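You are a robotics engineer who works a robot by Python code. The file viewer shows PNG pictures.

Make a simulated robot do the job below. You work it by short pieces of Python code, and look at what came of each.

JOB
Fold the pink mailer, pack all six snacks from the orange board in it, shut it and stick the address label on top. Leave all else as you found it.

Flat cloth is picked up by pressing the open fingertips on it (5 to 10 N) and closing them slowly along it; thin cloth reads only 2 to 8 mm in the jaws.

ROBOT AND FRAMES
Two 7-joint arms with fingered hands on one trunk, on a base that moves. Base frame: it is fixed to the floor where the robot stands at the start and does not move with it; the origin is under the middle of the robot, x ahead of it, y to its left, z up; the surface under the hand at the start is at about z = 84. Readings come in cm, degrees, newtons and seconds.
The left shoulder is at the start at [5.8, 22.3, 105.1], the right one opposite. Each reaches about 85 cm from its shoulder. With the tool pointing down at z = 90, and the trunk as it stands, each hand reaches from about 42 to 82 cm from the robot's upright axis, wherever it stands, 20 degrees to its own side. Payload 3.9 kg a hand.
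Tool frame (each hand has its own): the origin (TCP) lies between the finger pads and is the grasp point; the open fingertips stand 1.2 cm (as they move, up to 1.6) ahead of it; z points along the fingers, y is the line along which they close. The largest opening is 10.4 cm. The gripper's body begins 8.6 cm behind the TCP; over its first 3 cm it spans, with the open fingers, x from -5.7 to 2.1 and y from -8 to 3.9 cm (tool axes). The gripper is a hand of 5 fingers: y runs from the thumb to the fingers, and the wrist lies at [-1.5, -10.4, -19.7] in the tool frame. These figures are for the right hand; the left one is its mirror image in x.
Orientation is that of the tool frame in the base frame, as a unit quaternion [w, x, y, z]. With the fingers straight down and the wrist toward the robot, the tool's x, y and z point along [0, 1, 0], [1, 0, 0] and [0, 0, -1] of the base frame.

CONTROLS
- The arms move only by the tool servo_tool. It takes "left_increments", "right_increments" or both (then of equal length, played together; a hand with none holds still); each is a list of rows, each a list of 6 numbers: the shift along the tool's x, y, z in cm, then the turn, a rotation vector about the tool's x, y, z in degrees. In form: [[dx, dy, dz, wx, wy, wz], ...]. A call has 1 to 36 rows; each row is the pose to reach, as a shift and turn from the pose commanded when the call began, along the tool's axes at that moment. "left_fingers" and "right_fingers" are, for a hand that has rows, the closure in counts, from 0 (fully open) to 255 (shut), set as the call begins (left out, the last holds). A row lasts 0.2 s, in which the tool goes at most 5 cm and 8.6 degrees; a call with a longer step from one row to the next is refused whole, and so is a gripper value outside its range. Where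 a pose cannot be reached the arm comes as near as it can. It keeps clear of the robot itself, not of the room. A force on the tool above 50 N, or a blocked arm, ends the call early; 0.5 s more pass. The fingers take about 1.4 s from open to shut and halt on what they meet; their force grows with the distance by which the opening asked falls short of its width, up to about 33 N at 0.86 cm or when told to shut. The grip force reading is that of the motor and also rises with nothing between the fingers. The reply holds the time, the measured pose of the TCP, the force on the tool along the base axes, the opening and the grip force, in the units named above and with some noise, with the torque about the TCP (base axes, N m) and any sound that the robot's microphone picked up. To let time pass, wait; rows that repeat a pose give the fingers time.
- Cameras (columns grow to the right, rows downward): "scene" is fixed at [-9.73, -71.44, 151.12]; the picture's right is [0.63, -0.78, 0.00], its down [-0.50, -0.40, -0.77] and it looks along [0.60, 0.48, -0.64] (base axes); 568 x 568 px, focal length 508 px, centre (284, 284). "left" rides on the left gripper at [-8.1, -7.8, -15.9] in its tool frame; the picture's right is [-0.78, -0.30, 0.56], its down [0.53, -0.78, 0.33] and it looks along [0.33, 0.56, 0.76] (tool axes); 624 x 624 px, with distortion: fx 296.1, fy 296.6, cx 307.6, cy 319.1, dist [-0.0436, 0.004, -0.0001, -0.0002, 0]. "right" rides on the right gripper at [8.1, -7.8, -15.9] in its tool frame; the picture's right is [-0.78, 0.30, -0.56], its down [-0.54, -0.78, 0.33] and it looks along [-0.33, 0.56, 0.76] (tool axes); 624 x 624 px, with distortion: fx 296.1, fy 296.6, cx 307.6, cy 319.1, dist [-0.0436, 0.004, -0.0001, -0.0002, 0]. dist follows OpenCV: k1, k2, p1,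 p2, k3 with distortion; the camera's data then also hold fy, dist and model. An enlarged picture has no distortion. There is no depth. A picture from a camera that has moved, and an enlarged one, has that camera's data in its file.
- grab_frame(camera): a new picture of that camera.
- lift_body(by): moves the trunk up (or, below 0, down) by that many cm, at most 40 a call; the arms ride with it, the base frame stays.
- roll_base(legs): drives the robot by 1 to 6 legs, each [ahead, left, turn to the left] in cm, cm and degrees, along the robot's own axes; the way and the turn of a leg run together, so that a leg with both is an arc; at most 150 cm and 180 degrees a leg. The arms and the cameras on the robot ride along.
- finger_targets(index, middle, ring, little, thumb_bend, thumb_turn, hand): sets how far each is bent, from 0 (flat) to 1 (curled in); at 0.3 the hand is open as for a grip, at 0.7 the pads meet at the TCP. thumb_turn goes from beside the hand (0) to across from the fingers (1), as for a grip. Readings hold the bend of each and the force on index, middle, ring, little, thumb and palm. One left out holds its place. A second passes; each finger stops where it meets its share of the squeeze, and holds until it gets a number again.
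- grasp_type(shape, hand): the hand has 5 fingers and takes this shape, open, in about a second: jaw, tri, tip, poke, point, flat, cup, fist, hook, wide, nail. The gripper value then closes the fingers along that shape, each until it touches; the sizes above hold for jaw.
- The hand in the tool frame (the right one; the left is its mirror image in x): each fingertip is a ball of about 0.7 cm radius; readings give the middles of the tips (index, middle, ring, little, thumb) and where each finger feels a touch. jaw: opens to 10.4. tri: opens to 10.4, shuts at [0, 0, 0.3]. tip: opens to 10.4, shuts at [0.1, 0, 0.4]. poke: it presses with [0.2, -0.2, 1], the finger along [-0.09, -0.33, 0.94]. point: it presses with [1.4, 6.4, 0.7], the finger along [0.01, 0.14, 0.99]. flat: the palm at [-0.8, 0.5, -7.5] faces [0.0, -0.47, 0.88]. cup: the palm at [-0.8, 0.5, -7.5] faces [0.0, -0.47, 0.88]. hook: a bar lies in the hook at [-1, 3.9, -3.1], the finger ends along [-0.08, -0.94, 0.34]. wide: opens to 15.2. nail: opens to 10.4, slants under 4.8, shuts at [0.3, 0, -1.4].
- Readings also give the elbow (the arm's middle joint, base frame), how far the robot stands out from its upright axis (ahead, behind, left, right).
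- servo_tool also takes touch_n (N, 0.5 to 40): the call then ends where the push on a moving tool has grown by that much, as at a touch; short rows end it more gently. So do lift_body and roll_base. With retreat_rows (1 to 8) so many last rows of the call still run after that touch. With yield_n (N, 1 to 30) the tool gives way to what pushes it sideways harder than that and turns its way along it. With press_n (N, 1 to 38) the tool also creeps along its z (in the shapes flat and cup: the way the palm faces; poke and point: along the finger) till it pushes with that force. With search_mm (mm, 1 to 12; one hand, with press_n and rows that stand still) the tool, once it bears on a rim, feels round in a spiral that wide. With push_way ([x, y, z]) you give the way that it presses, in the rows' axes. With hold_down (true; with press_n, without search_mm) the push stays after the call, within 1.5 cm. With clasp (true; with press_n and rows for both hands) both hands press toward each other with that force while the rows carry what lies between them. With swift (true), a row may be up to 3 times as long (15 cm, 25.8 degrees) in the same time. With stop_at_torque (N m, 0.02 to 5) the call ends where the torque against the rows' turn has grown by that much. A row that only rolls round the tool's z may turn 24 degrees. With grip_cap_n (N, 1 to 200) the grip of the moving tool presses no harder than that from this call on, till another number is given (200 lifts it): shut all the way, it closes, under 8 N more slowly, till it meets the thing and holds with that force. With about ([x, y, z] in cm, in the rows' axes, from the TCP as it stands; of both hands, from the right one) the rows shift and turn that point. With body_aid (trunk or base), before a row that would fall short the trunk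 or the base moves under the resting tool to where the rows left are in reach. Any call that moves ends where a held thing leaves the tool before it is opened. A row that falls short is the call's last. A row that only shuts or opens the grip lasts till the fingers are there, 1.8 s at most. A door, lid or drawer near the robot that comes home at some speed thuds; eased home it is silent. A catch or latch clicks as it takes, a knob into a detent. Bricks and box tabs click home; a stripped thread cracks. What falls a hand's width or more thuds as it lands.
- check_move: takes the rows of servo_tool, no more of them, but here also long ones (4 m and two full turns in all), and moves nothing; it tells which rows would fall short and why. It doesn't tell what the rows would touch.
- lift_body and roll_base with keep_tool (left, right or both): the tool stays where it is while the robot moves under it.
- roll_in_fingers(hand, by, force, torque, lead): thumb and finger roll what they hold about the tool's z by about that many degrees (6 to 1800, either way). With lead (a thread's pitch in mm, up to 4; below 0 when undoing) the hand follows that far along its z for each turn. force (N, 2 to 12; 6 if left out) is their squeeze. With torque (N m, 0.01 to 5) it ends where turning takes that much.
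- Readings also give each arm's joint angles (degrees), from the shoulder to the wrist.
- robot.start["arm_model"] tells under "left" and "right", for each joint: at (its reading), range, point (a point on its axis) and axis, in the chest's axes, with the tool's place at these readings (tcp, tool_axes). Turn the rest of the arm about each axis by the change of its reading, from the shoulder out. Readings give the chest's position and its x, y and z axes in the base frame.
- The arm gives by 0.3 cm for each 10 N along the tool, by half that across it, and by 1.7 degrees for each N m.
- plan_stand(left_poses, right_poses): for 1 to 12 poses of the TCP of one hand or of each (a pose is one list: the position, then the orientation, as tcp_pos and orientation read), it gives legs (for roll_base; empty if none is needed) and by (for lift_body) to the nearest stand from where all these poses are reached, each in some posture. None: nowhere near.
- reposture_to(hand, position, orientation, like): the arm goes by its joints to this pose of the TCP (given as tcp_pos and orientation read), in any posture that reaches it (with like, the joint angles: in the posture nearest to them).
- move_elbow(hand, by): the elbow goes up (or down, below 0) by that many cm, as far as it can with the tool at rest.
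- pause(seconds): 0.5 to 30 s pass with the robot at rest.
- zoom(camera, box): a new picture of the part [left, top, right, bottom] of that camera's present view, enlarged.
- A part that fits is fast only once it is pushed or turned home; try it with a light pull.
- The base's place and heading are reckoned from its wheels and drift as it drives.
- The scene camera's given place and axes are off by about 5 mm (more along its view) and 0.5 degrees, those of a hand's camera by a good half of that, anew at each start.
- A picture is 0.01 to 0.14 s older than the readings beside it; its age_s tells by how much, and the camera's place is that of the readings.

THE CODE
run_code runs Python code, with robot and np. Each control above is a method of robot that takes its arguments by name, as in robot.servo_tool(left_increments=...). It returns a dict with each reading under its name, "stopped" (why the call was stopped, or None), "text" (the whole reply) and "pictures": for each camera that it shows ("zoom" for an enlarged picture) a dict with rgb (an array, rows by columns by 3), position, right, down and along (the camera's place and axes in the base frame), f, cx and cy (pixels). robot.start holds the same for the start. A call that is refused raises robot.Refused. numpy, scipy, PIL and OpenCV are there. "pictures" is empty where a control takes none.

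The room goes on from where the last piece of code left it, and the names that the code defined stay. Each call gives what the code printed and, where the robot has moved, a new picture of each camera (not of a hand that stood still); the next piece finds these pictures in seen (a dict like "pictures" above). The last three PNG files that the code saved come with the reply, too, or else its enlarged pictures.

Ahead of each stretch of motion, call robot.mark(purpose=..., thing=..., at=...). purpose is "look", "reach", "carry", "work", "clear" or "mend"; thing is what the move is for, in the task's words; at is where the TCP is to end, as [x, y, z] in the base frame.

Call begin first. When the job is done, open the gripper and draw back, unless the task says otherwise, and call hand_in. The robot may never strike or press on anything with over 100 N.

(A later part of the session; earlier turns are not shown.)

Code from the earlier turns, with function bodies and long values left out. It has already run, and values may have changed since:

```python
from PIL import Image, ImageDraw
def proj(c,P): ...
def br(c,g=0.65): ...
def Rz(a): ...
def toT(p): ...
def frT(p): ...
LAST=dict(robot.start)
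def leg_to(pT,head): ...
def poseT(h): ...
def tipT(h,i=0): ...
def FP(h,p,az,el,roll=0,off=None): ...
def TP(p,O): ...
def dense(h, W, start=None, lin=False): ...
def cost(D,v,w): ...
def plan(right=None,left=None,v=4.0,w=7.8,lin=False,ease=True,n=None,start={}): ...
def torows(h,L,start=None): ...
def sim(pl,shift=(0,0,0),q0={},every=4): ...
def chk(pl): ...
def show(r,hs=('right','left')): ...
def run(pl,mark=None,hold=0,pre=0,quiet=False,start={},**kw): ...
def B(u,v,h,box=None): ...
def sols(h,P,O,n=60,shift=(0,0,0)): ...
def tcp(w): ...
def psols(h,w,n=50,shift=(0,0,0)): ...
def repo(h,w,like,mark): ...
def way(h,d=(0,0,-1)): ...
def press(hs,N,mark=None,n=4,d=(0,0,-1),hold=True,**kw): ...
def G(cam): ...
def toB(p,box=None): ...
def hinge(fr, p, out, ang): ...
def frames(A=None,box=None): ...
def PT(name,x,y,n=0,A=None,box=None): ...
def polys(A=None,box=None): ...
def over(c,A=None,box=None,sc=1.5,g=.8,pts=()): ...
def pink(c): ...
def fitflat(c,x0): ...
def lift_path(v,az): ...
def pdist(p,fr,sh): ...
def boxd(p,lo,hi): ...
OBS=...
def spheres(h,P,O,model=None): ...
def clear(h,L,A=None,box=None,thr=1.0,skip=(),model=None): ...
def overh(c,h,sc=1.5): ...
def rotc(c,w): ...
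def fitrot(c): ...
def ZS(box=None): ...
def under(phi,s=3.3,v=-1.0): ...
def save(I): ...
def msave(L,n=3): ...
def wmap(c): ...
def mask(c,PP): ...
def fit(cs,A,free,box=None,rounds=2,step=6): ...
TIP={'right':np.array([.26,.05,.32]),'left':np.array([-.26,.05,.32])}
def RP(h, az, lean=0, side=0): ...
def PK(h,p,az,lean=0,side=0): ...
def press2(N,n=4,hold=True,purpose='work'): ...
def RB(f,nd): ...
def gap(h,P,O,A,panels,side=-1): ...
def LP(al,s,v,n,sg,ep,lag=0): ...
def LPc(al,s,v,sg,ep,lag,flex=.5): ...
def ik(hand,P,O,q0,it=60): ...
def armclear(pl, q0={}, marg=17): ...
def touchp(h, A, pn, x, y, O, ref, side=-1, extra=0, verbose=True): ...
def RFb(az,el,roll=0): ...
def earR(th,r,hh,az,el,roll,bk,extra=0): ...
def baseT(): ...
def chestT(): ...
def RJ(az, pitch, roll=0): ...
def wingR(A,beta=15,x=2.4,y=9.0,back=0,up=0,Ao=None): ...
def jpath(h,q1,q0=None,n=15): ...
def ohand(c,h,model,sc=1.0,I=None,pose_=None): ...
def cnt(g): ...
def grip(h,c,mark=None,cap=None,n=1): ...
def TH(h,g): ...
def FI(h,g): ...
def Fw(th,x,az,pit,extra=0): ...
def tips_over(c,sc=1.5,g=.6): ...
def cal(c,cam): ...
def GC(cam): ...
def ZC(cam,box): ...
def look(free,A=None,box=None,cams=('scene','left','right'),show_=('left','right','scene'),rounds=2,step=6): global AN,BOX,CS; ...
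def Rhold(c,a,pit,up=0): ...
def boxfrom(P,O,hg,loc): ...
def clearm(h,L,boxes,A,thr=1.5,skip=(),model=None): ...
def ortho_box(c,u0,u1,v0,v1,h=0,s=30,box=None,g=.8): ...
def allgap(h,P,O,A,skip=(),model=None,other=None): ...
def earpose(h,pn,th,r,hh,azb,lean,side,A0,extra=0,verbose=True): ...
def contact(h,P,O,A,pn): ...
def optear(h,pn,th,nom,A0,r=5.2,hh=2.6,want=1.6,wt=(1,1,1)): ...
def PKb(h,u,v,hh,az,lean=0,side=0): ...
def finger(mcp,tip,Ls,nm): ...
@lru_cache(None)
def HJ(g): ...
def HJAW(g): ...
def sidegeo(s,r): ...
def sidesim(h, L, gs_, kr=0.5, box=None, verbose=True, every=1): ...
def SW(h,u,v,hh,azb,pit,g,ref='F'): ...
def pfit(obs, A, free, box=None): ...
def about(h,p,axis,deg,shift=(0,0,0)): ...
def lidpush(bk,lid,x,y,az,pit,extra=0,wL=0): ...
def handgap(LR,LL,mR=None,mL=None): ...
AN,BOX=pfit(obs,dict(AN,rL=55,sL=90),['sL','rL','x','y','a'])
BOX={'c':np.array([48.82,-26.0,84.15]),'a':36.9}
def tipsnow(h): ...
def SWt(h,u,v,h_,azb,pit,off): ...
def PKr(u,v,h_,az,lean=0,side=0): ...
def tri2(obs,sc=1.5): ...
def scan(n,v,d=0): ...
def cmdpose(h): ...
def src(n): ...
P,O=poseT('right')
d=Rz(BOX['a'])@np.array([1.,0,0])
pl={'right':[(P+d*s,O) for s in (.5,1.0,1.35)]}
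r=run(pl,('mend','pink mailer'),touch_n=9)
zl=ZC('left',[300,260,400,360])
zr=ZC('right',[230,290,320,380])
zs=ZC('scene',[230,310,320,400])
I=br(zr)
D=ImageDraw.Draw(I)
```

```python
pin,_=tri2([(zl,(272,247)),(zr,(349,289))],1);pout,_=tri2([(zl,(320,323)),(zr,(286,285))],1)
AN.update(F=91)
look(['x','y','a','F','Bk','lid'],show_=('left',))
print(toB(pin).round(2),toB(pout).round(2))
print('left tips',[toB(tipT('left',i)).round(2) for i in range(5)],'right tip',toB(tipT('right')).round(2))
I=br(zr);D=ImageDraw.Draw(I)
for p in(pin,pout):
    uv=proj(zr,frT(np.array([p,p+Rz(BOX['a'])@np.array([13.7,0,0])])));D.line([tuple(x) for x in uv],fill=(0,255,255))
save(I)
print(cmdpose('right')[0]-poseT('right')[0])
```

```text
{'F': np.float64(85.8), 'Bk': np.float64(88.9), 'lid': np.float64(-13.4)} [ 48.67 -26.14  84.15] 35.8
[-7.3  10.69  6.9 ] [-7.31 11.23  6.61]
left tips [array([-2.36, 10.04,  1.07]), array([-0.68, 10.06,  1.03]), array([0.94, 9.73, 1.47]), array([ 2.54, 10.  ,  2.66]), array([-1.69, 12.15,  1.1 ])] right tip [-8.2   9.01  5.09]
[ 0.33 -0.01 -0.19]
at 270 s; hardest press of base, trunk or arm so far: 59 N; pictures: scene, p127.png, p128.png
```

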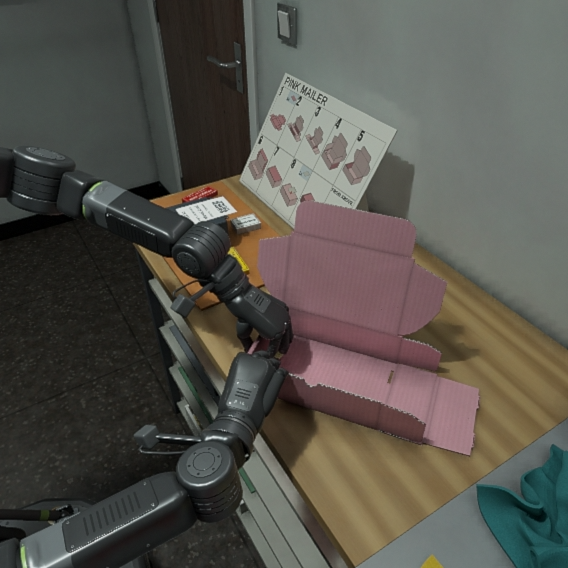

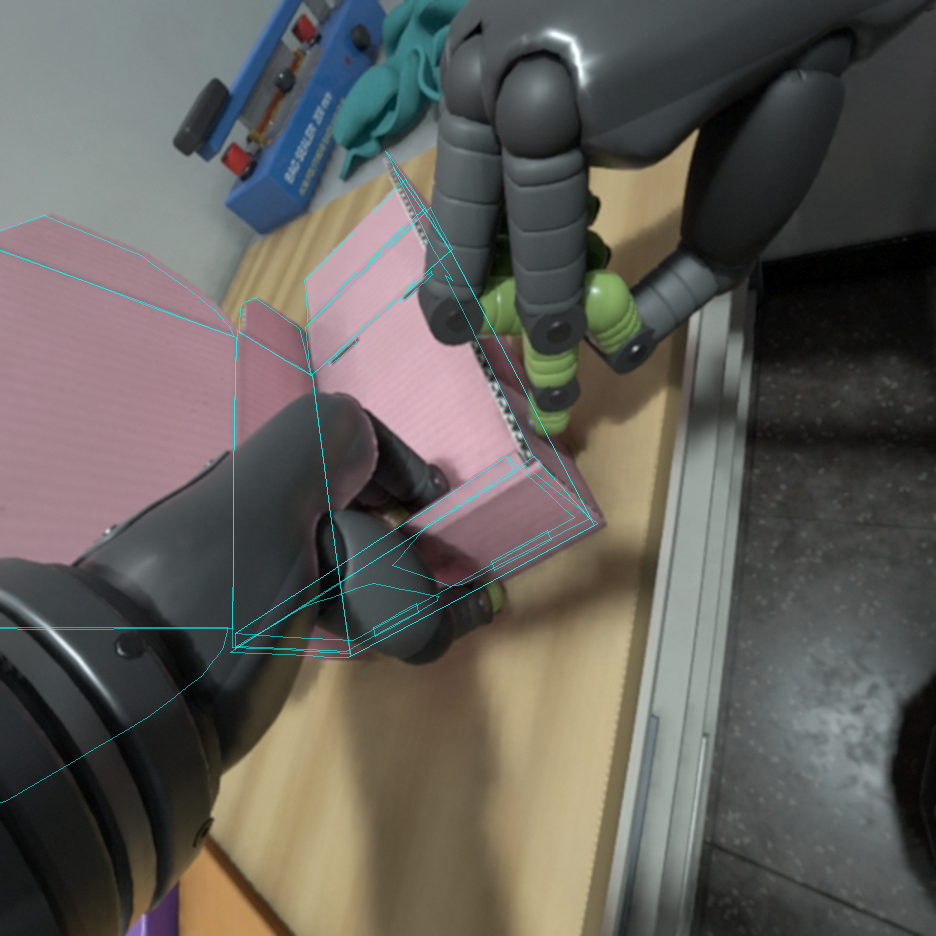

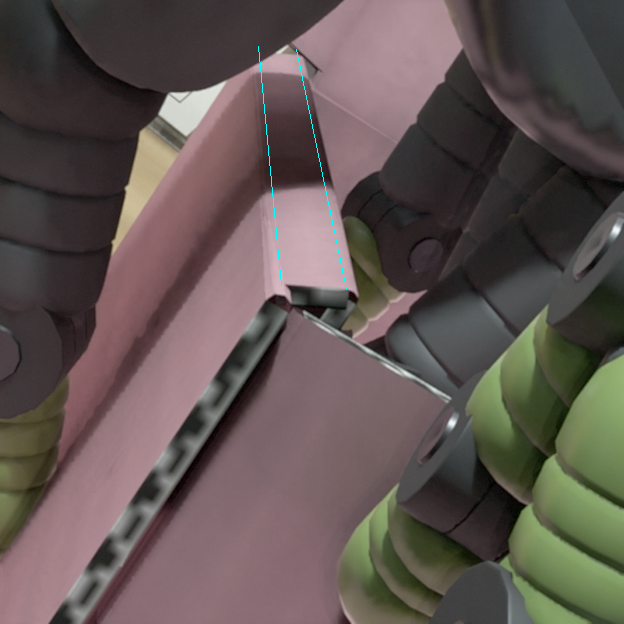

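```python
AN.update(F=90)
Pc,Oc=cmdpose('right');O=poseT('right')[1]
W=[(B(-8.7,9.2,6.2),O,TIP['right']),(B(-8.2,10.2,8.0),O,TIP['right']),(B(-6.7,10.8,8.3),O,TIP['right']),(B(-5.9,10.82,7.85),O,TIP['right'])]
pl=plan(right=W,start={'right':(Pc,Oc)},v=1.6)
HMl=HJAW(.5)
handgap(pl['right'],[poseT('left')],None,HMl)
r=run(pl,('reach','pink mailer'),start={'right':(Pc,Oc)})
print('right tip',toB(tipT('right')).round(2),LAST['right_fingertips'][0])
zl=ZC('left',[270,270,390,390]);save(br(zl))
zr=ZC('right',[250,310,350,410]);save(br(zr))
```

```text
hand-hand gap (1.9, 'knuck', 'palm', 5)
t 272.1 stopped: None []
right tcpT [ 37.57 -21.21  92.09] indexT [ 37.57 -20.87  91.93] F_T [ 0.13 -0.69  0.5 ] ff [0.1, 0.0, 0.0, 0.0, 0.0, 0.0] gap 0.0 
   q [14.4, 15.0, -11.6, 85.7, 90.9, -41.2, -70.4] elbowT [ -7.61 -37.27  96.13]
  | left_touch: [[-0.71, -0.37, 0.26], [0.99, -0.27, 0.42], -, -, [0.09, -1.34, 0.32]]
  | right joints allow a turn about the tool's z of: [50.0, -160.0]
  | hardest press of base, trunk or arm so far: 59 N
  | stops so far: 2
right tip [-5.93 10.77  7.78] [0.25, 0.02, 0.28]
at 272 s; hardest press of base, trunk or arm so far: 59 N; pictures: scene, right, p129.png, p130.png
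```

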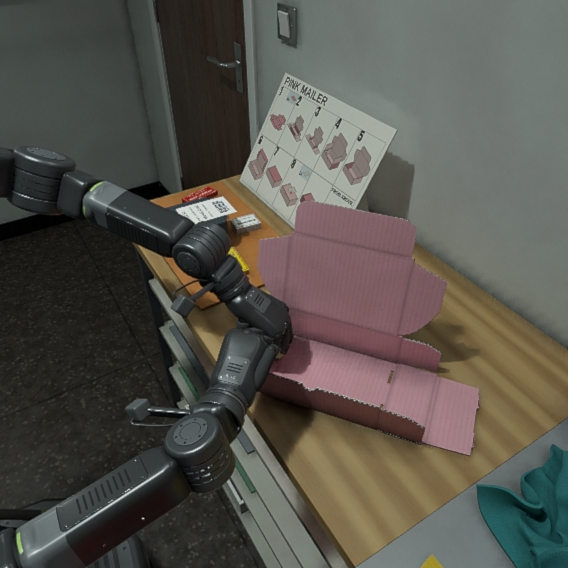

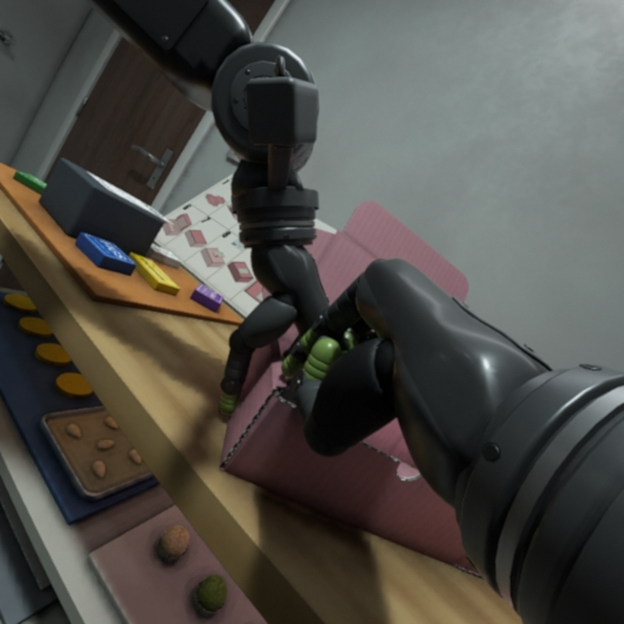

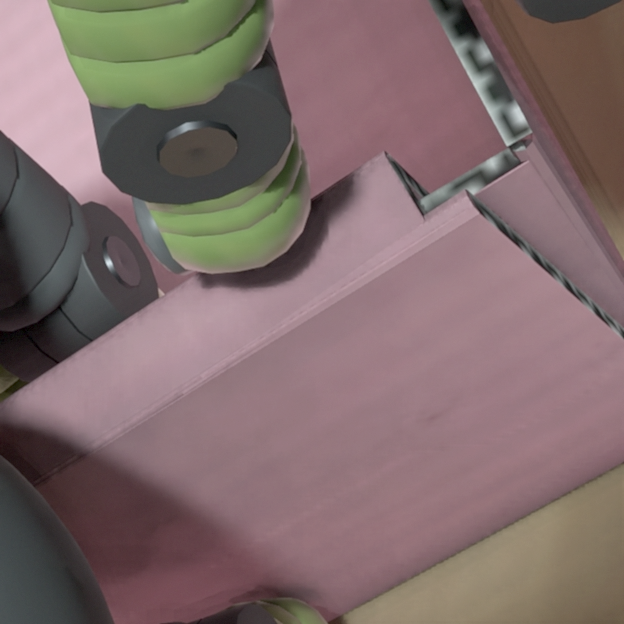

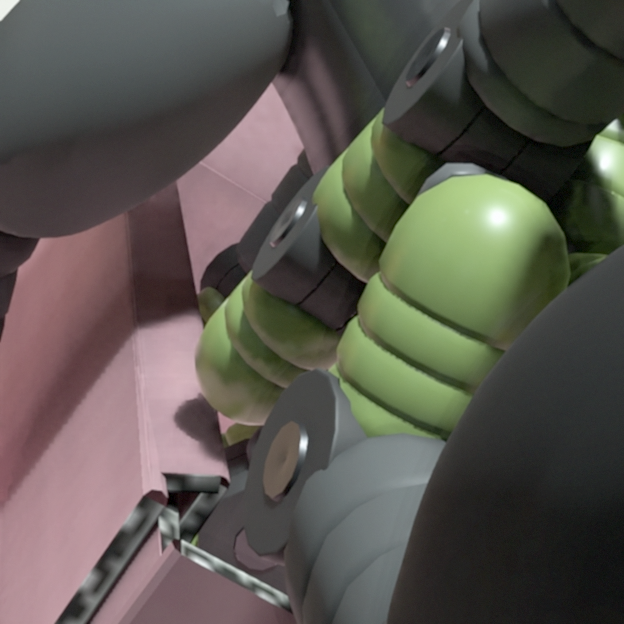

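```python
P,O=poseT('right');Rb=Rz(BOX['a'])
st=[(0,.1,-.2),(0,.1,-.45),(0,.08,-.7),(0,.06,-.95),(0,.04,-1.2),(0,.02,-1.45),(0,0,-1.7),(0,-.02,-1.9),(0,-.03,-2.1)]
pl={'right':[(P+Rb@np.array(s),O) for s in st]}
r=run(pl,('work','pink mailer'),touch_n=32)
print('right tip',toB(tipT('right')).round(2),LAST['right_fingertips'][0],Rb.T@toT(r['right_force']),'left F',Rb.T@toT(r['left_force']))
zl=ZC('left',[270,270,390,390]);save(br(zl))
zr=ZC('right',[250,300,350,400]);save(br(zr))
```

```text
t 274.5 stopped: None []
right tcpT [ 37.32 -21.26  91.23] indexT [ 37.6  -20.68  91.31] F_T [-5.12 -0.18 18.9 ] ff [19.3, 0.1, 0.0, 0.0, 0.0, 0.0] gap 0.0 
   q [14.0, 13.7, -10.5, 83.3, 93.7, -42.0, -75.1] elbowT [ -7.73 -36.71  95.51]
  | left_touch: [[-0.61, -0.3, 0.36], [1.01, -0.22, 0.49], -, -, [0.11, -1.22, 0.35]]
  | right_touch: [[0.02, 0.2, 0.56], -, -, -, -]
  | right joints allow a turn about the tool's z of: [50.0, -160.0]
  | hardest press of base, trunk or arm so far: 59 N
  | stops so far: 2
right tip [-5.78 10.9   7.16] [0.25, 0.44, 0.4] [-4.26  2.85 18.9 ] left F [ 1.96  0.97 12.8 ]
at 274 s; hardest press of base, trunk or arm so far: 59 N; pictures: scene, right, p131.png, p132.png
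```

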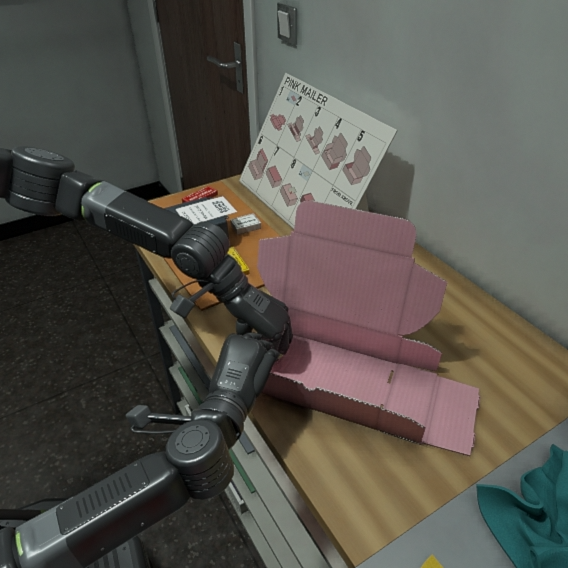

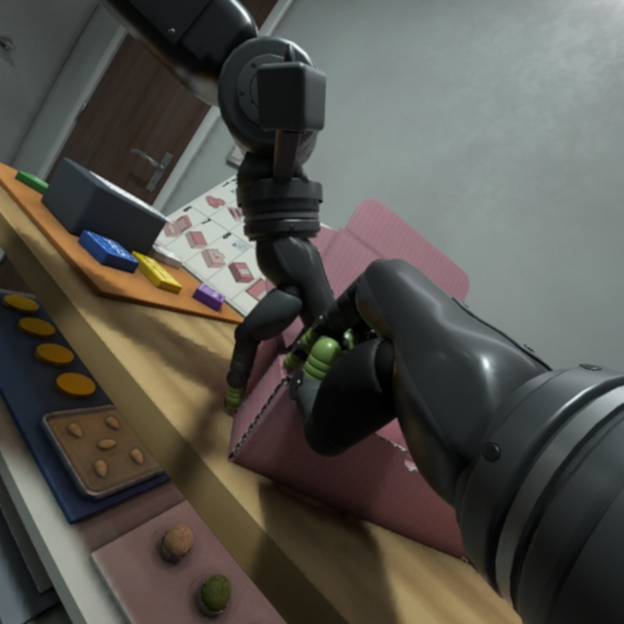

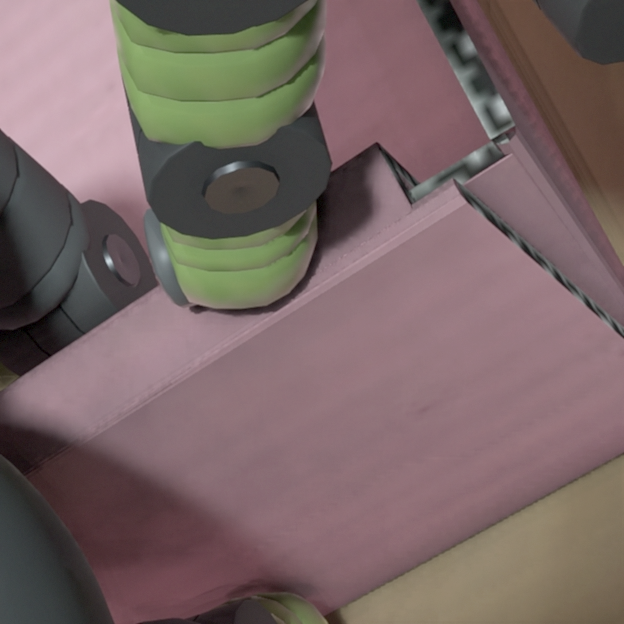

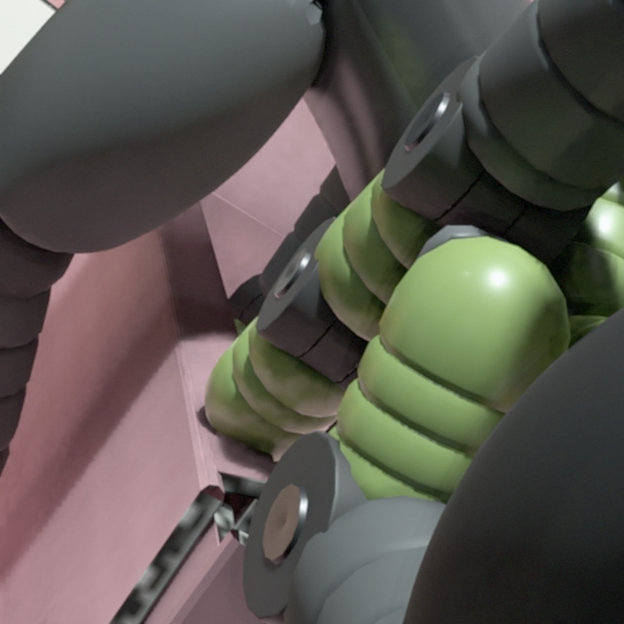

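```python
import os,glob
print(os.getcwd())
P,O=poseT('left')
print(LAST['left_touch'],type(LAST['left_touch']))
for t in [[-0.61,-0.3,0.36],[1.01,-0.22,0.49],[0.11,-1.22,0.35]]: print(toB(P+O@np.array(t)).round(2))
print([toB(tipT('left',i)).round(2) for i in range(5)])
P,O=poseT('right');print(toB(P+O@np.array([0.02,0.2,0.56])).round(2))
L=[Image.open('p%03d.png'%i).convert('RGB').resize((312,312)) for i in range(92,112)]
M=Image.new('RGB',(312*5,312*4))
for k,I in enumerate(L):
    ImageDraw.Draw(I).text((3,3),str(92+k),fill=(255,255,0));M.paste(I,(312*(k%5),312*(k//5)))
save(M)
```

```text
/workdir/runs/start0
[[-0.61, -0.3, 0.36], [1.01, -0.22, 0.49], None, None, [0.11, -1.22, 0.35]] <class 'list'>
[-2.47 10.6   1.03]
[-0.85 10.56  0.91]
[-1.78 11.54  1.04]
[array([-2.47, 10.07,  0.92]), array([-0.84, 10.12,  1.03]), array([0.81, 9.78, 1.43]), array([ 2.4 , 10.06,  2.62]), array([-1.8 , 11.94,  1.09])]
[-5.8  10.68  6.86]
at 274 s; hardest press of base, trunk or arm so far: 59 N; pictures: p133.png
```

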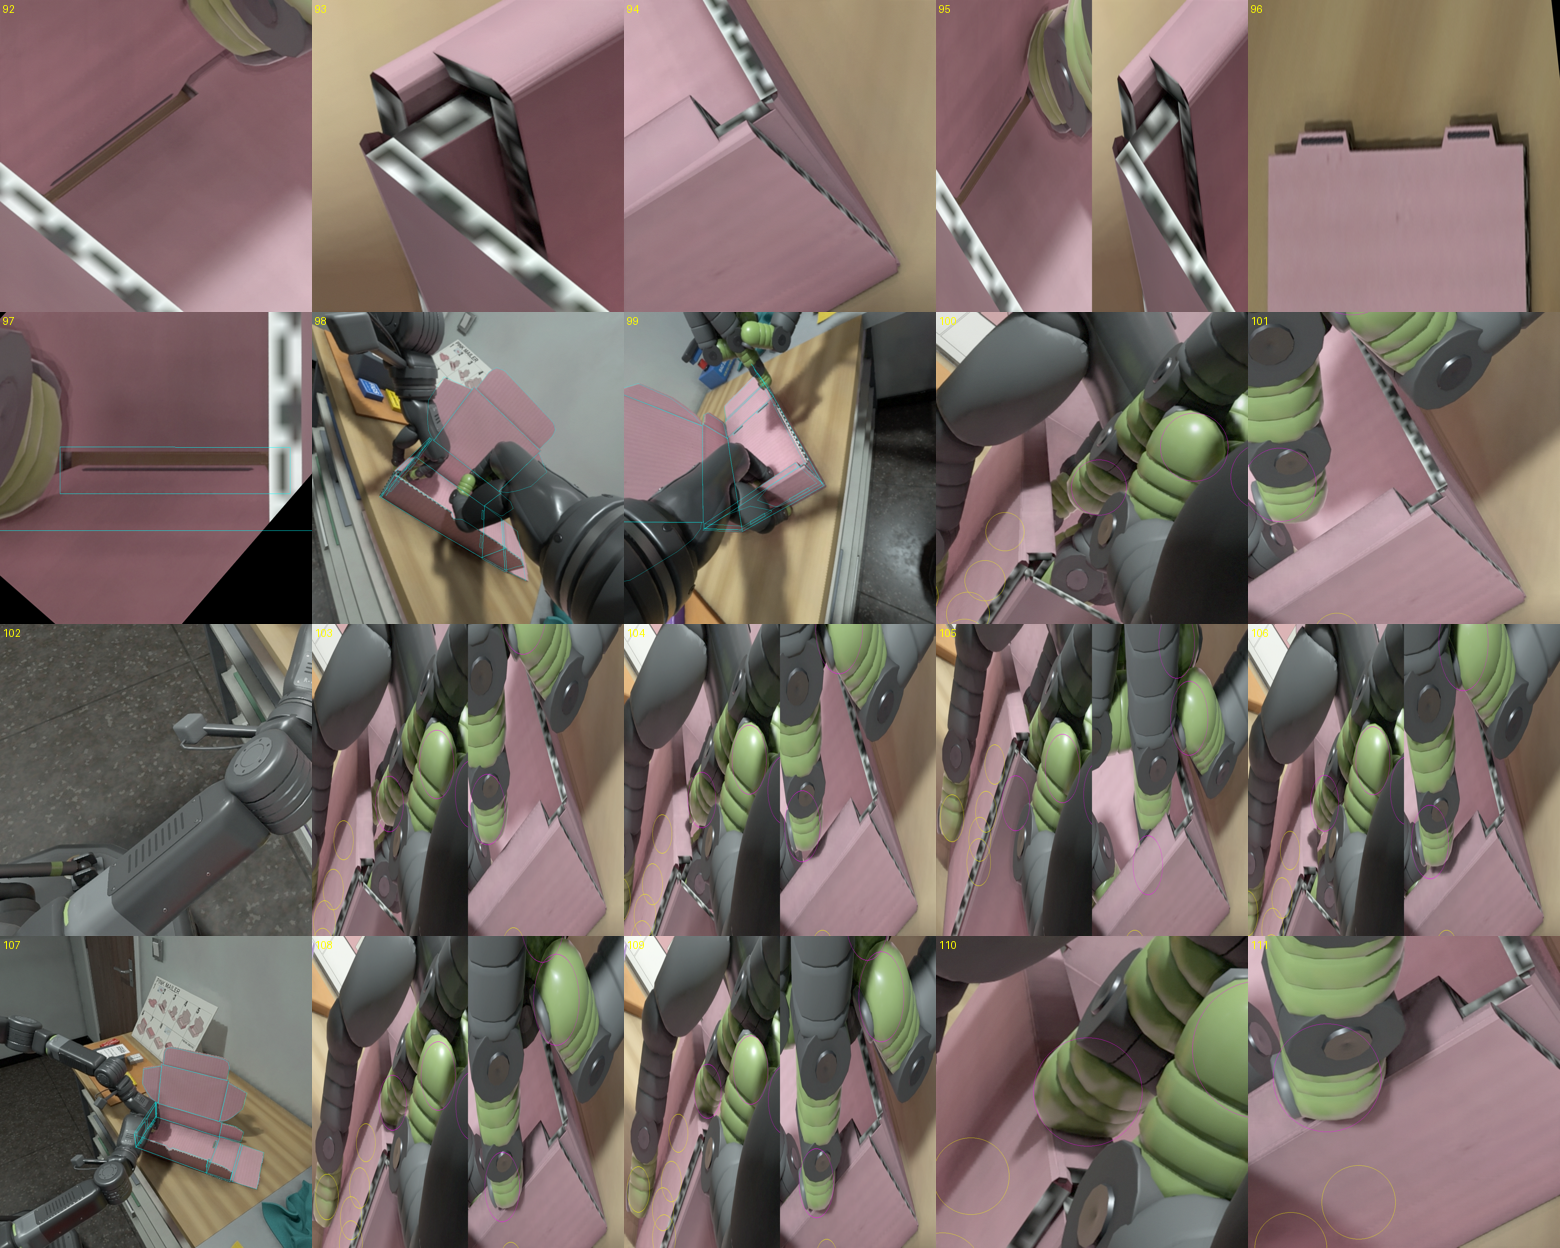

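View /workdir/runs/start0/p092.png

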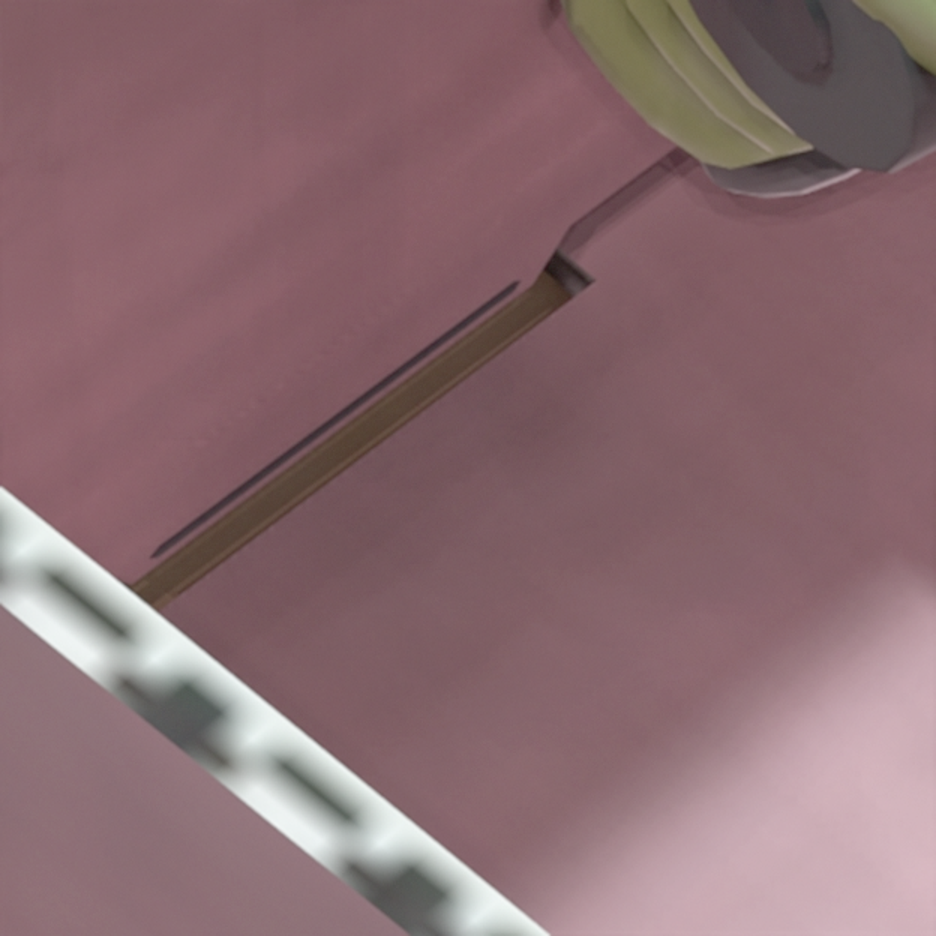

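View /workdir/runs/start0/p096.png

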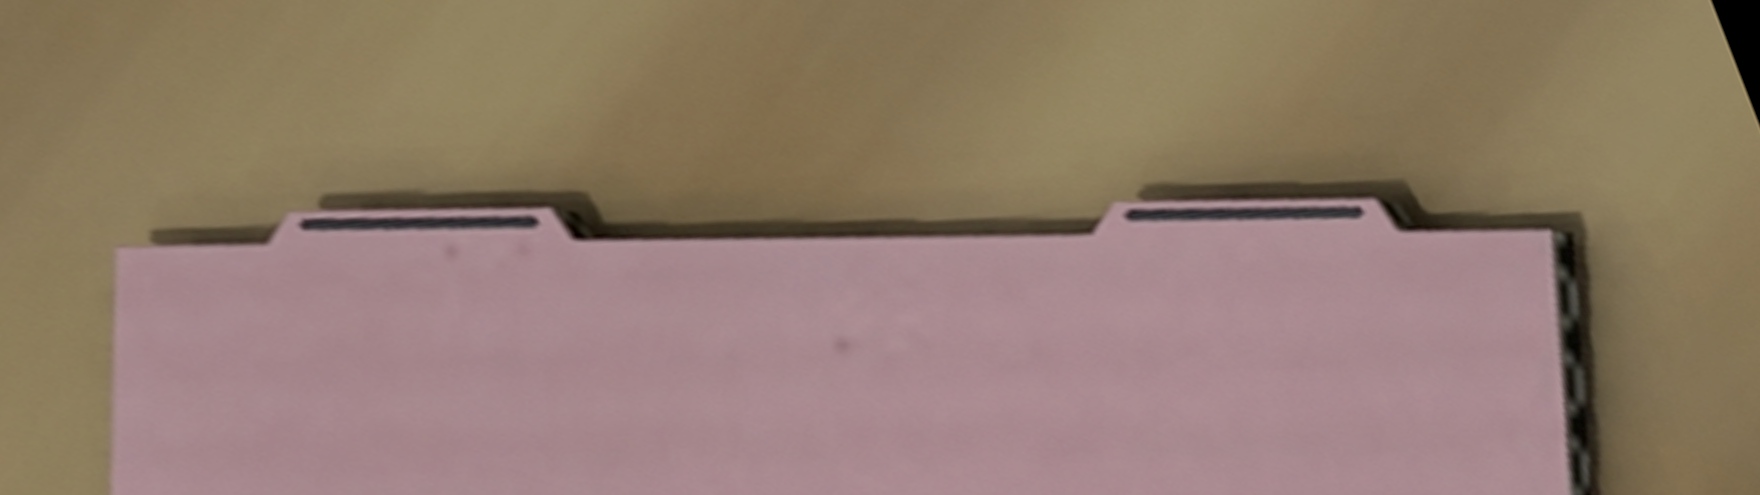

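View /workdir/runs/start0/p093.png

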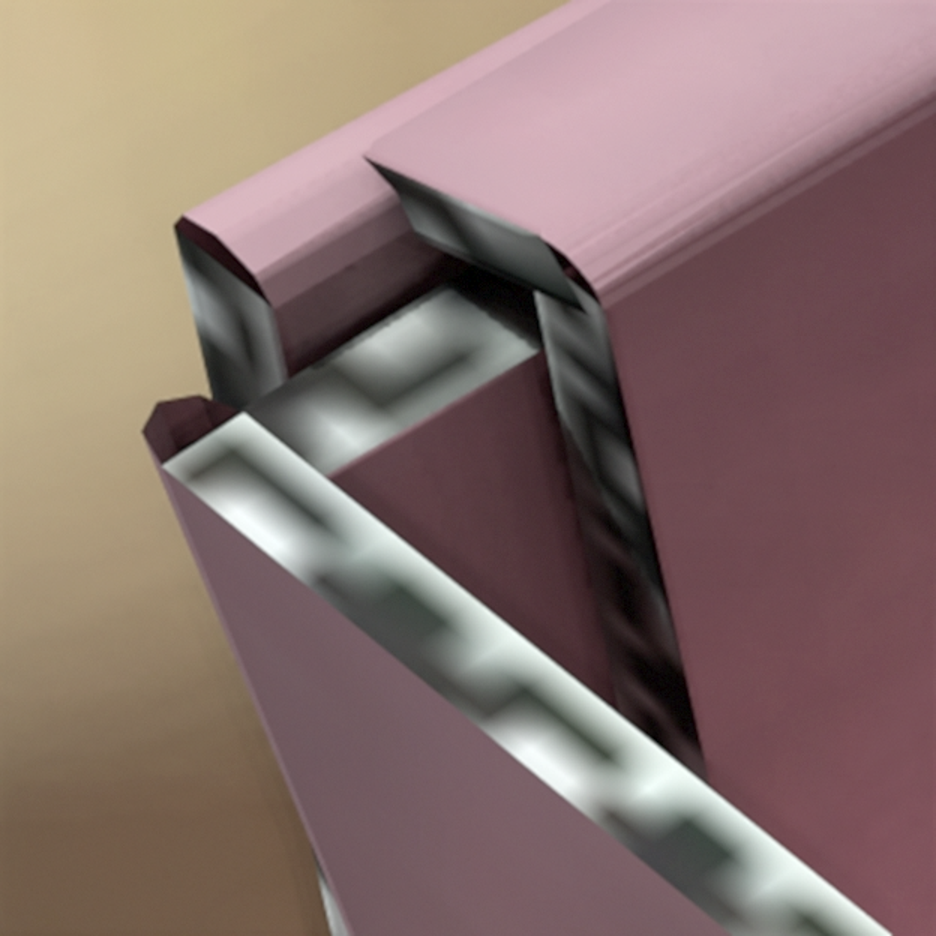

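View /workdir/runs/start0/p097.png

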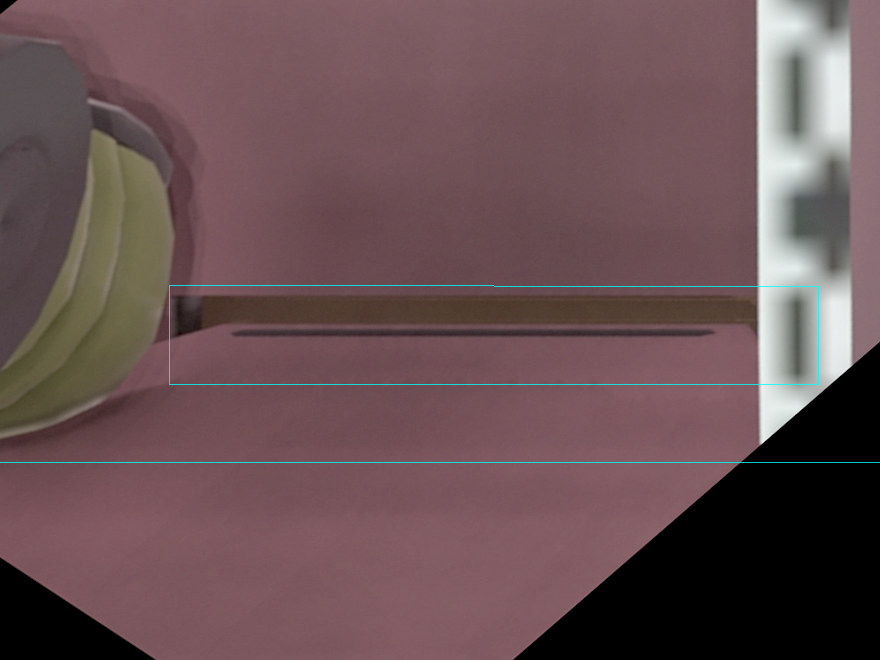

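```python
Pc,Oc=cmdpose('right')
st=[(0,-.06,-.22),(0,-.12,-.44),(0,-.18,-.66),(0,-.23,-.88),(0,-.27,-1.1),(0,-.3,-1.3)]
pl={'right':[(Pc+Rb@np.array(s),Oc) for s in st]}
r=run(pl,('work','pink mailer'),start={'right':(Pc,Oc)},touch_n=18)
print('right tip',toB(tipT('right')).round(2),LAST['right_fingertips'][0],Rb.T@toT(r['right_force']),'left F',Rb.T@toT(r['left_force']))
zl=ZC('left',[270,270,390,390]);save(br(zl))
zr=ZC('right',[250,300,350,400]);save(br(zr))
```

```text
t 276.2 stopped: None [('heard', 'click, click')]
right tcpT [ 37.98 -21.68  89.2 ] indexT [ 37.55 -21.59  88.81] F_T [ 6.12 -2.12  6.8 ] ff [10.4, 1.2, 0.0, 0.0, 0.1, 0.1] gap 0.0 
   q [14.5, 12.7, -9.8, 79.4, 95.1, -42.8, -79.2] elbowT [ -7.22 -36.16  95.87]
  | left_touch: [[-0.63, -0.3, 0.38], [0.79, -0.33, 0.74], -, -, [0.04, -1.41, 0.29]]
  | right_touch: [[0.79, 0.1, -1.85], [-1.03, -0.36, -2.54], -, -, -]
  | right joints allow a turn about the tool's z of: [50.0, -150.0]
  | heard: click, click
  | hardest press of base, trunk or arm so far: 59 N
  | stops so far: 2
right tip [-6.36 10.2   4.66] [0.33, -0.48, 0.08] [ 3.73 -5.3   6.8 ] left F [ 0.53  1.41 13.6 ]
at 276 s; hardest press of base, trunk or arm so far: 59 N; pictures: scene, right, p134.png, p135.png
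```

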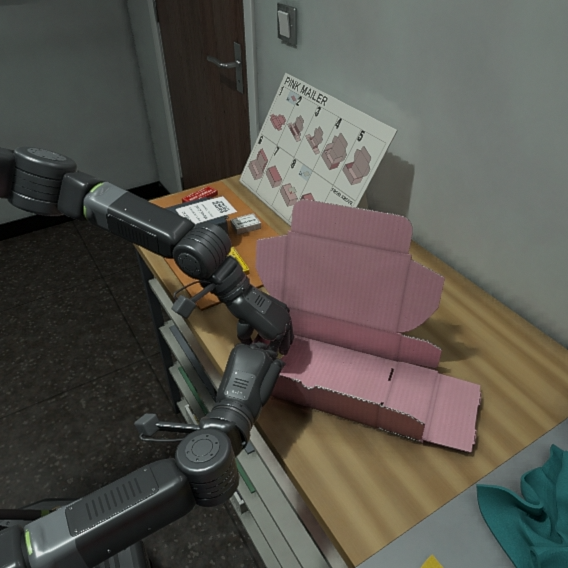

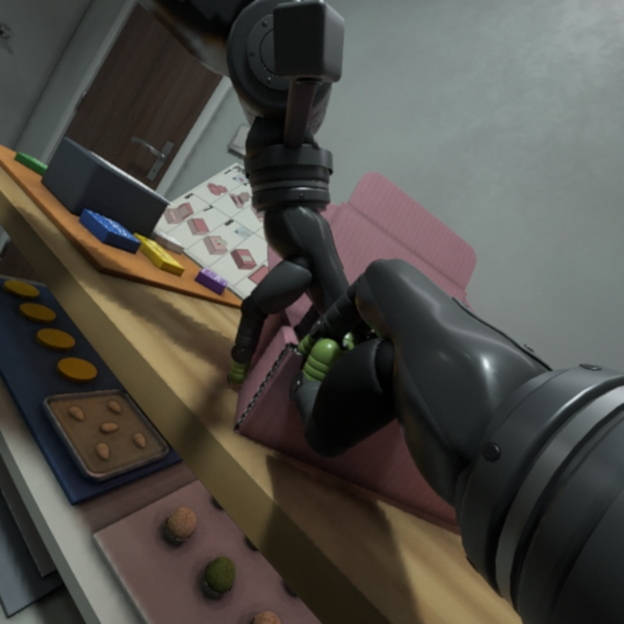

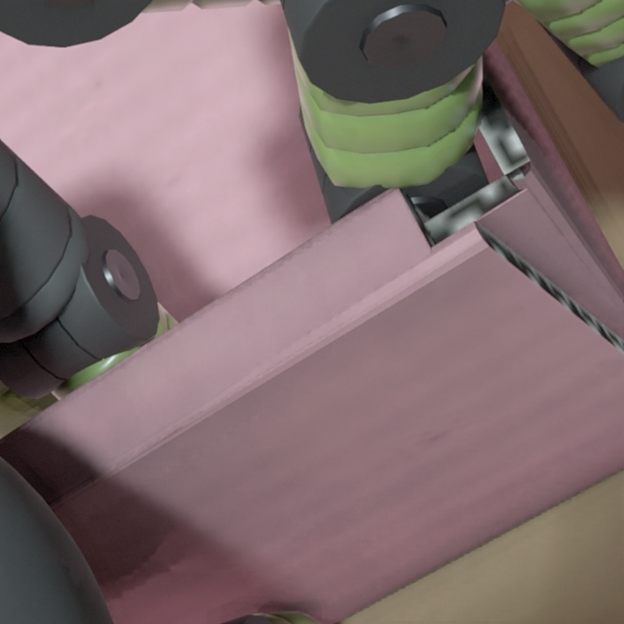

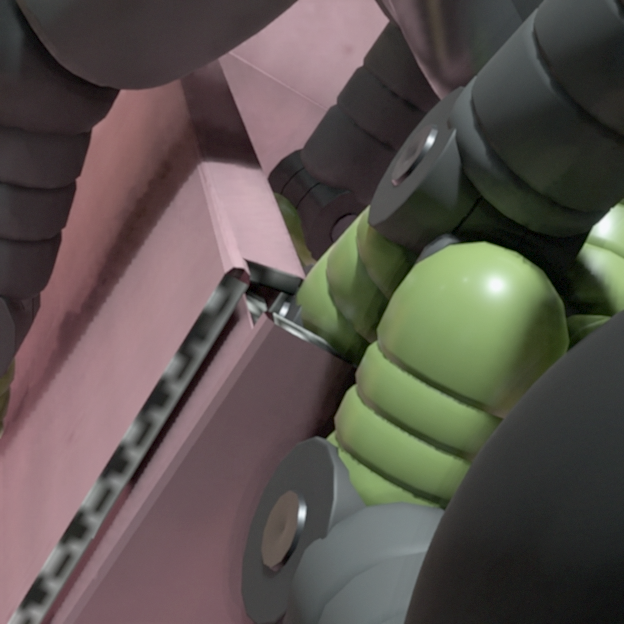

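```python
cs=GC('scene')
for p in [(-5,-37,88),(-5,-37,80),(5,-37,85),(12,-40,73),(-3,-52.3,84),(20,-52.3,84),(34.6,-52.3,84),(10,-52.3,84),(-14,-6,30)]:
    print(p,proj(cs,frT(np.array(p,float))).round(0))
print(OBS)
print(toT(cs['position']),chestT(),baseT(),LAST['stands out'])
save(br(ZC('scene',[0,368,200,568]),.5));save(br(ZC('scene',[200,368,400,568]),.5))
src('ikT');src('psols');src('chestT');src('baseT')
```

```text
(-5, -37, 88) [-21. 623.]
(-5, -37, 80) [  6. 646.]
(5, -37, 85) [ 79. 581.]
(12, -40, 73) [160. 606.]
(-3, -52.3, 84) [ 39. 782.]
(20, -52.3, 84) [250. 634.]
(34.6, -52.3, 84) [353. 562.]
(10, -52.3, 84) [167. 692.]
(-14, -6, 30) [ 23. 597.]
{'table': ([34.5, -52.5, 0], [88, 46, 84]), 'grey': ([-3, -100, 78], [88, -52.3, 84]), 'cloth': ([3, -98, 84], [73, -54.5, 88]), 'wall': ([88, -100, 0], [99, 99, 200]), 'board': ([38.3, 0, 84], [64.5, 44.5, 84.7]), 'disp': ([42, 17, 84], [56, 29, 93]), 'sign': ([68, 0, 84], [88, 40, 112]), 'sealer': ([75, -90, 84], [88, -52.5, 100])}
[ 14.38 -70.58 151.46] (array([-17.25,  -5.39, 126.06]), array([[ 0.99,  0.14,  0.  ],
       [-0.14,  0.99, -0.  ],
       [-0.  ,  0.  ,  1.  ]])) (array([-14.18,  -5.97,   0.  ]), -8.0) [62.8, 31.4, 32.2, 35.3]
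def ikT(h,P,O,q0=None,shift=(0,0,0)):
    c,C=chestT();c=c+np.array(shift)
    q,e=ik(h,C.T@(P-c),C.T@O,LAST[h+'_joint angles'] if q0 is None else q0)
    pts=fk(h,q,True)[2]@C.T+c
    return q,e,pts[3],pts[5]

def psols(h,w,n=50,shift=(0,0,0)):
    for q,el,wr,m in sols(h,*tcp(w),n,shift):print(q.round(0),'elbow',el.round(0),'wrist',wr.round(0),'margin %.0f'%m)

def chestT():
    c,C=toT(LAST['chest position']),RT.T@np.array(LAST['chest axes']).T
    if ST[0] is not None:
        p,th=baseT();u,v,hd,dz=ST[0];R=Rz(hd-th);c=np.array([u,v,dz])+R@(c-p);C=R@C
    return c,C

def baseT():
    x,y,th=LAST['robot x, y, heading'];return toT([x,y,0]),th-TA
at 276 s; hardest press of base, trunk or arm so far: 59 N; pictures: p136.png, p137.png
```

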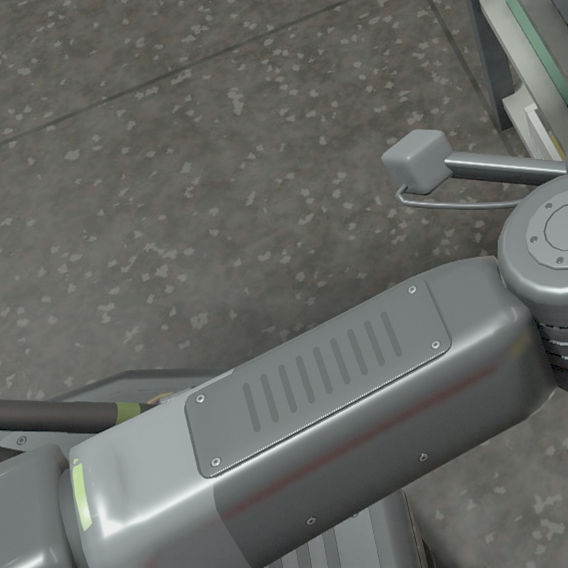

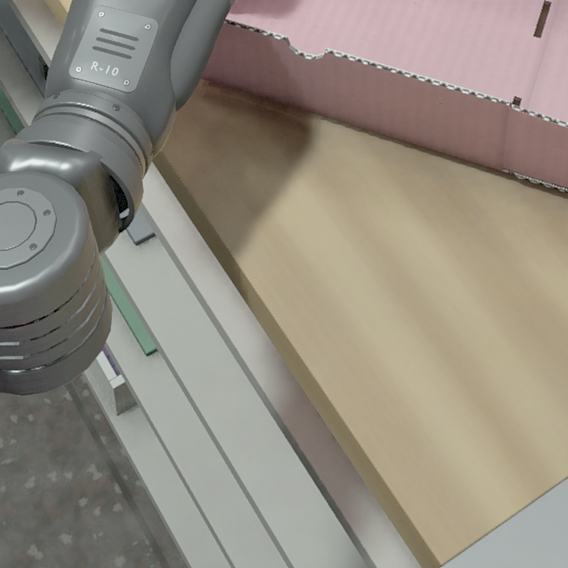

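```python
print(sorted(os.listdir('.'))[:200])
sp=robot.start['pictures']
for k in sp: 
    print(k,[proj(sp[k],frT(np.array(p,float))).round(0) for p in [(-5,-37,84),(-3,-52.3,84),(10,-40,84)]])
save(br(sp['right'],.6))
for n in [k for k,v in globals().items() if isinstance(v,dict) and 'rgb' in v]:
    c=globals()[n];p=frT(np.array([-5.,-37,84]));d=(p-c['position'])@np.array(c['along'])
    uv=proj(c,p)
    if d>0 and 0<uv[0]<624 and 0<uv[1]<624:print(n,uv.round(0),toT(c['position']).round(0))
```

```text
['.link', '.mark', '.new', '.shown', 'a.png', 'b.png', 'c.png', 'now.json', 'p001.png', 'p002.png', 'p003.png', 'p004.png', 'p005.png', 'p006.png', 'p007.png', 'p008.png', 'p009.png', 'p010.png', 'p011.png', 'p012.png', 'p013.png', 'p014.png', 'p015.png', 'p016.png', 'p017.png', 'p018.png', 'p019.png', 'p020.png', 'p021.png', 'p022.png', 'p023.png', 'p024.png', 'p025.png', 'p026.png', 'p028.png', 'p029.png', 'p030.png', 'p031.png', 'p032.png', 'p033.png', 'p034.png', 'p035.png', 'p036.png', 'p037.png', 'p038.png', 'p039.png', 'p040.png', 'p041.png', 'p042.png', 'p043.png', 'p044.png', 'p045.png', 'p046.png', 'p047.png', 'p048.png', 'p049.png', 'p050.png', 'p051.png', 'p052.png', 'p053.png', 'p054.png', 'p055.png', 'p056.png', 'p057.png', 'p058.png', 'p059.png', 'p060.png', 'p061.png', 'p062.png', 'p063.png', 'p064.png', 'p065.png', 'p066.png', 'p067.png', 'p068.png', 'p069.png', 'p070.png', 'p071.png', 'p072.png', 'p073.png', 'p074.png', 'p075.png', 'p076.png', 'p077.png', 'p078.png', 'p079.png', 'p080.png', 'p081.png', 'p082.png', 'p083.png', 'p084.png', 'p085.png', 'p086.png', 'p087.png', 'p088.png', 'p089.png', 'p090.png', 'p091.png', 'p092.png', 'p093.png', 'p094.png', 'p095.png', 'p096.png', 'p097.png', 'p098.png', 'p099.png', 'p100.png', 'p101.png', 'p102.png',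 'p103.png', 'p104.png', 'p105.png', 'p106.png', 'p107.png', 'p108.png', 'p109.png', 'p110.png', 'p111.png', 'p112.png', 'p113.png', 'p114.png', 'p115.png', 'p116.png', 'p117.png', 'p118.png', 'p119.png', 'p120.png', 'p121.png', 'p122.png', 'p123.png', 'p124.png', 'p125.png', 'p126.png', 'p127.png', 'p128.png', 'p129.png', 'p130.png', 'p131.png', 'p132.png', 'p133.png', 'p134.png', 'p135.png', 'p136.png', 'p137.png', 'pics', 'printed.txt', 'v1.png', 'v2.png']
scene [array([-19., 637.]), array([ 28., 785.]), array([120., 584.])]
right [array([-12045.,  17295.]), array([-1485.,  4942.]), array([-23., 886.])]
left [array([-10000.,  -5366.]), array([-10000.,   -640.]), array([-10000., -37853.])]
at 276 s; hardest press of base, trunk or arm so far: 59 N; pictures: p138.png
```

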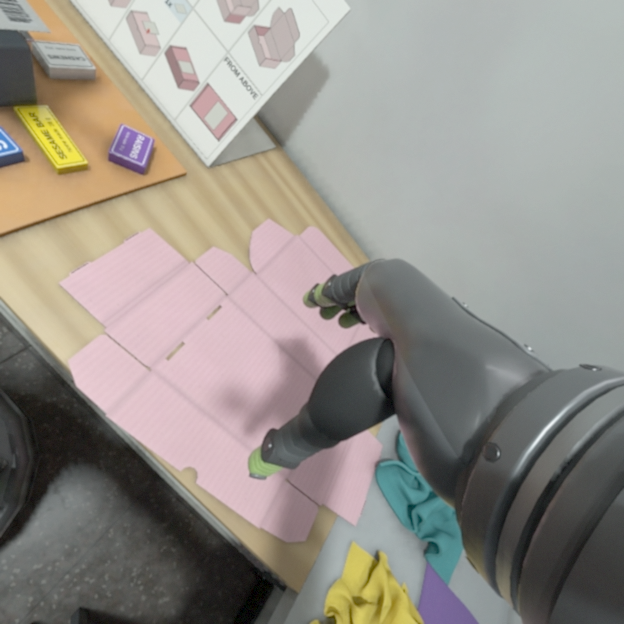

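```python
Sr=cmdpose('right');Sl=cmdpose('left');Pl,Ol=poseT('left');O=poseT('right')[1]
print((Sr[0]-poseT('right')[0]).round(2),(Sl[0]-Pl).round(2))
W=[(B(-6.0,9.7,6.0),O,TIP['right']),(B(-6.2,9.2,8.3),O,TIP['right']),(B(-9.5,5.5,11.5),O,TIP['right'])]
pl=plan(right=W,left=[TP(Pl+np.array([0,0,.15]),Ol)],start={'right':Sr,'left':Sl},v=2.5)
handgap(pl['right'],pl['left'],None,HJAW(.5));armclear({'right':pl['right']})
r=run(pl,('clear','pink mailer','right'),start={'right':Sr,'left':Sl},left_fingers=255,grip_cap_n=25)
print('left tips',[toB(tipT('left',i)).round(2) for i in range(5)])
look(['x','y','a','F','Bk','lid'],show_=('left','right','scene'))
```

```text
[-0.22  0.18 -0.44] [-0.12  0.4  -0.84]
hand-hand gap (2.3, 'tip', 'palm', 1)
right arm gap (10.6, 'grey', 5, np.float64(0.0)) elbow z [95, 96, 96, 97, 97, 97] q [ 17.  21.  -7.  86.  95. -47. -68.] err 0.0
t 278.6 stopped: None []
right tcpT [ 37.8  -27.62  95.85] indexT [ 37.75 -27.27  95.7 ] F_T [ 0.35 -0.09  0.2 ] ff [0.0, 0.0, 0.1, 0.1, 0.0, 0.0] gap 0.0 
   q [16.6, 21.3, -7.1, 87.2, 94.3, -46.7, -66.5] elbowT [ -7.42 -40.95  97.27]
left tcpT [ 41.45 -19.06  85.55] indexT [ 40.9  -19.46  85.28] F_T [ 0.32  0.   -0.1 ] ff [12.2, 10.2, 0.7, 0.3, 21.9, 0.0] gap 0.0 
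   q [62.3, 8.1, -80.1, 58.8, 58.6, -43.6, 8.1] elbowT [ 19.04  14.72 111.45]
  | left_touch: [[-0.79, -0.4, 0.29], [0.8, -0.22, 0.51], [2.71, -0.22, -0.1], [4.21, -0.24, -1.26], [-0.01, -1.31, 0.26]]
  | left joints allow a turn about the tool's z of: [40.0, -90.0]
  | right joints allow a turn about the tool's z of: [70.0, -150.0]
  | hardest press of base, trunk or arm so far: 59 N
  | stops so far: 2
left tips [array([-2.4 ,  9.97,  1.13]), array([-0.89,  9.9 ,  1.02]), array([0.97, 9.69, 1.5 ]), array([2.44, 9.88, 2.71]), array([-1.74, 11.77,  1.26])]
{'F': np.float64(90.7), 'Bk': np.float64(88.6), 'lid': np.float64(-12.7)} [ 48.98 -26.29  84.15] 36.3
at 279 s; hardest press of base, trunk or arm so far: 59 N; pictures: scene, right, p139.png, p140.png, p141.png
```

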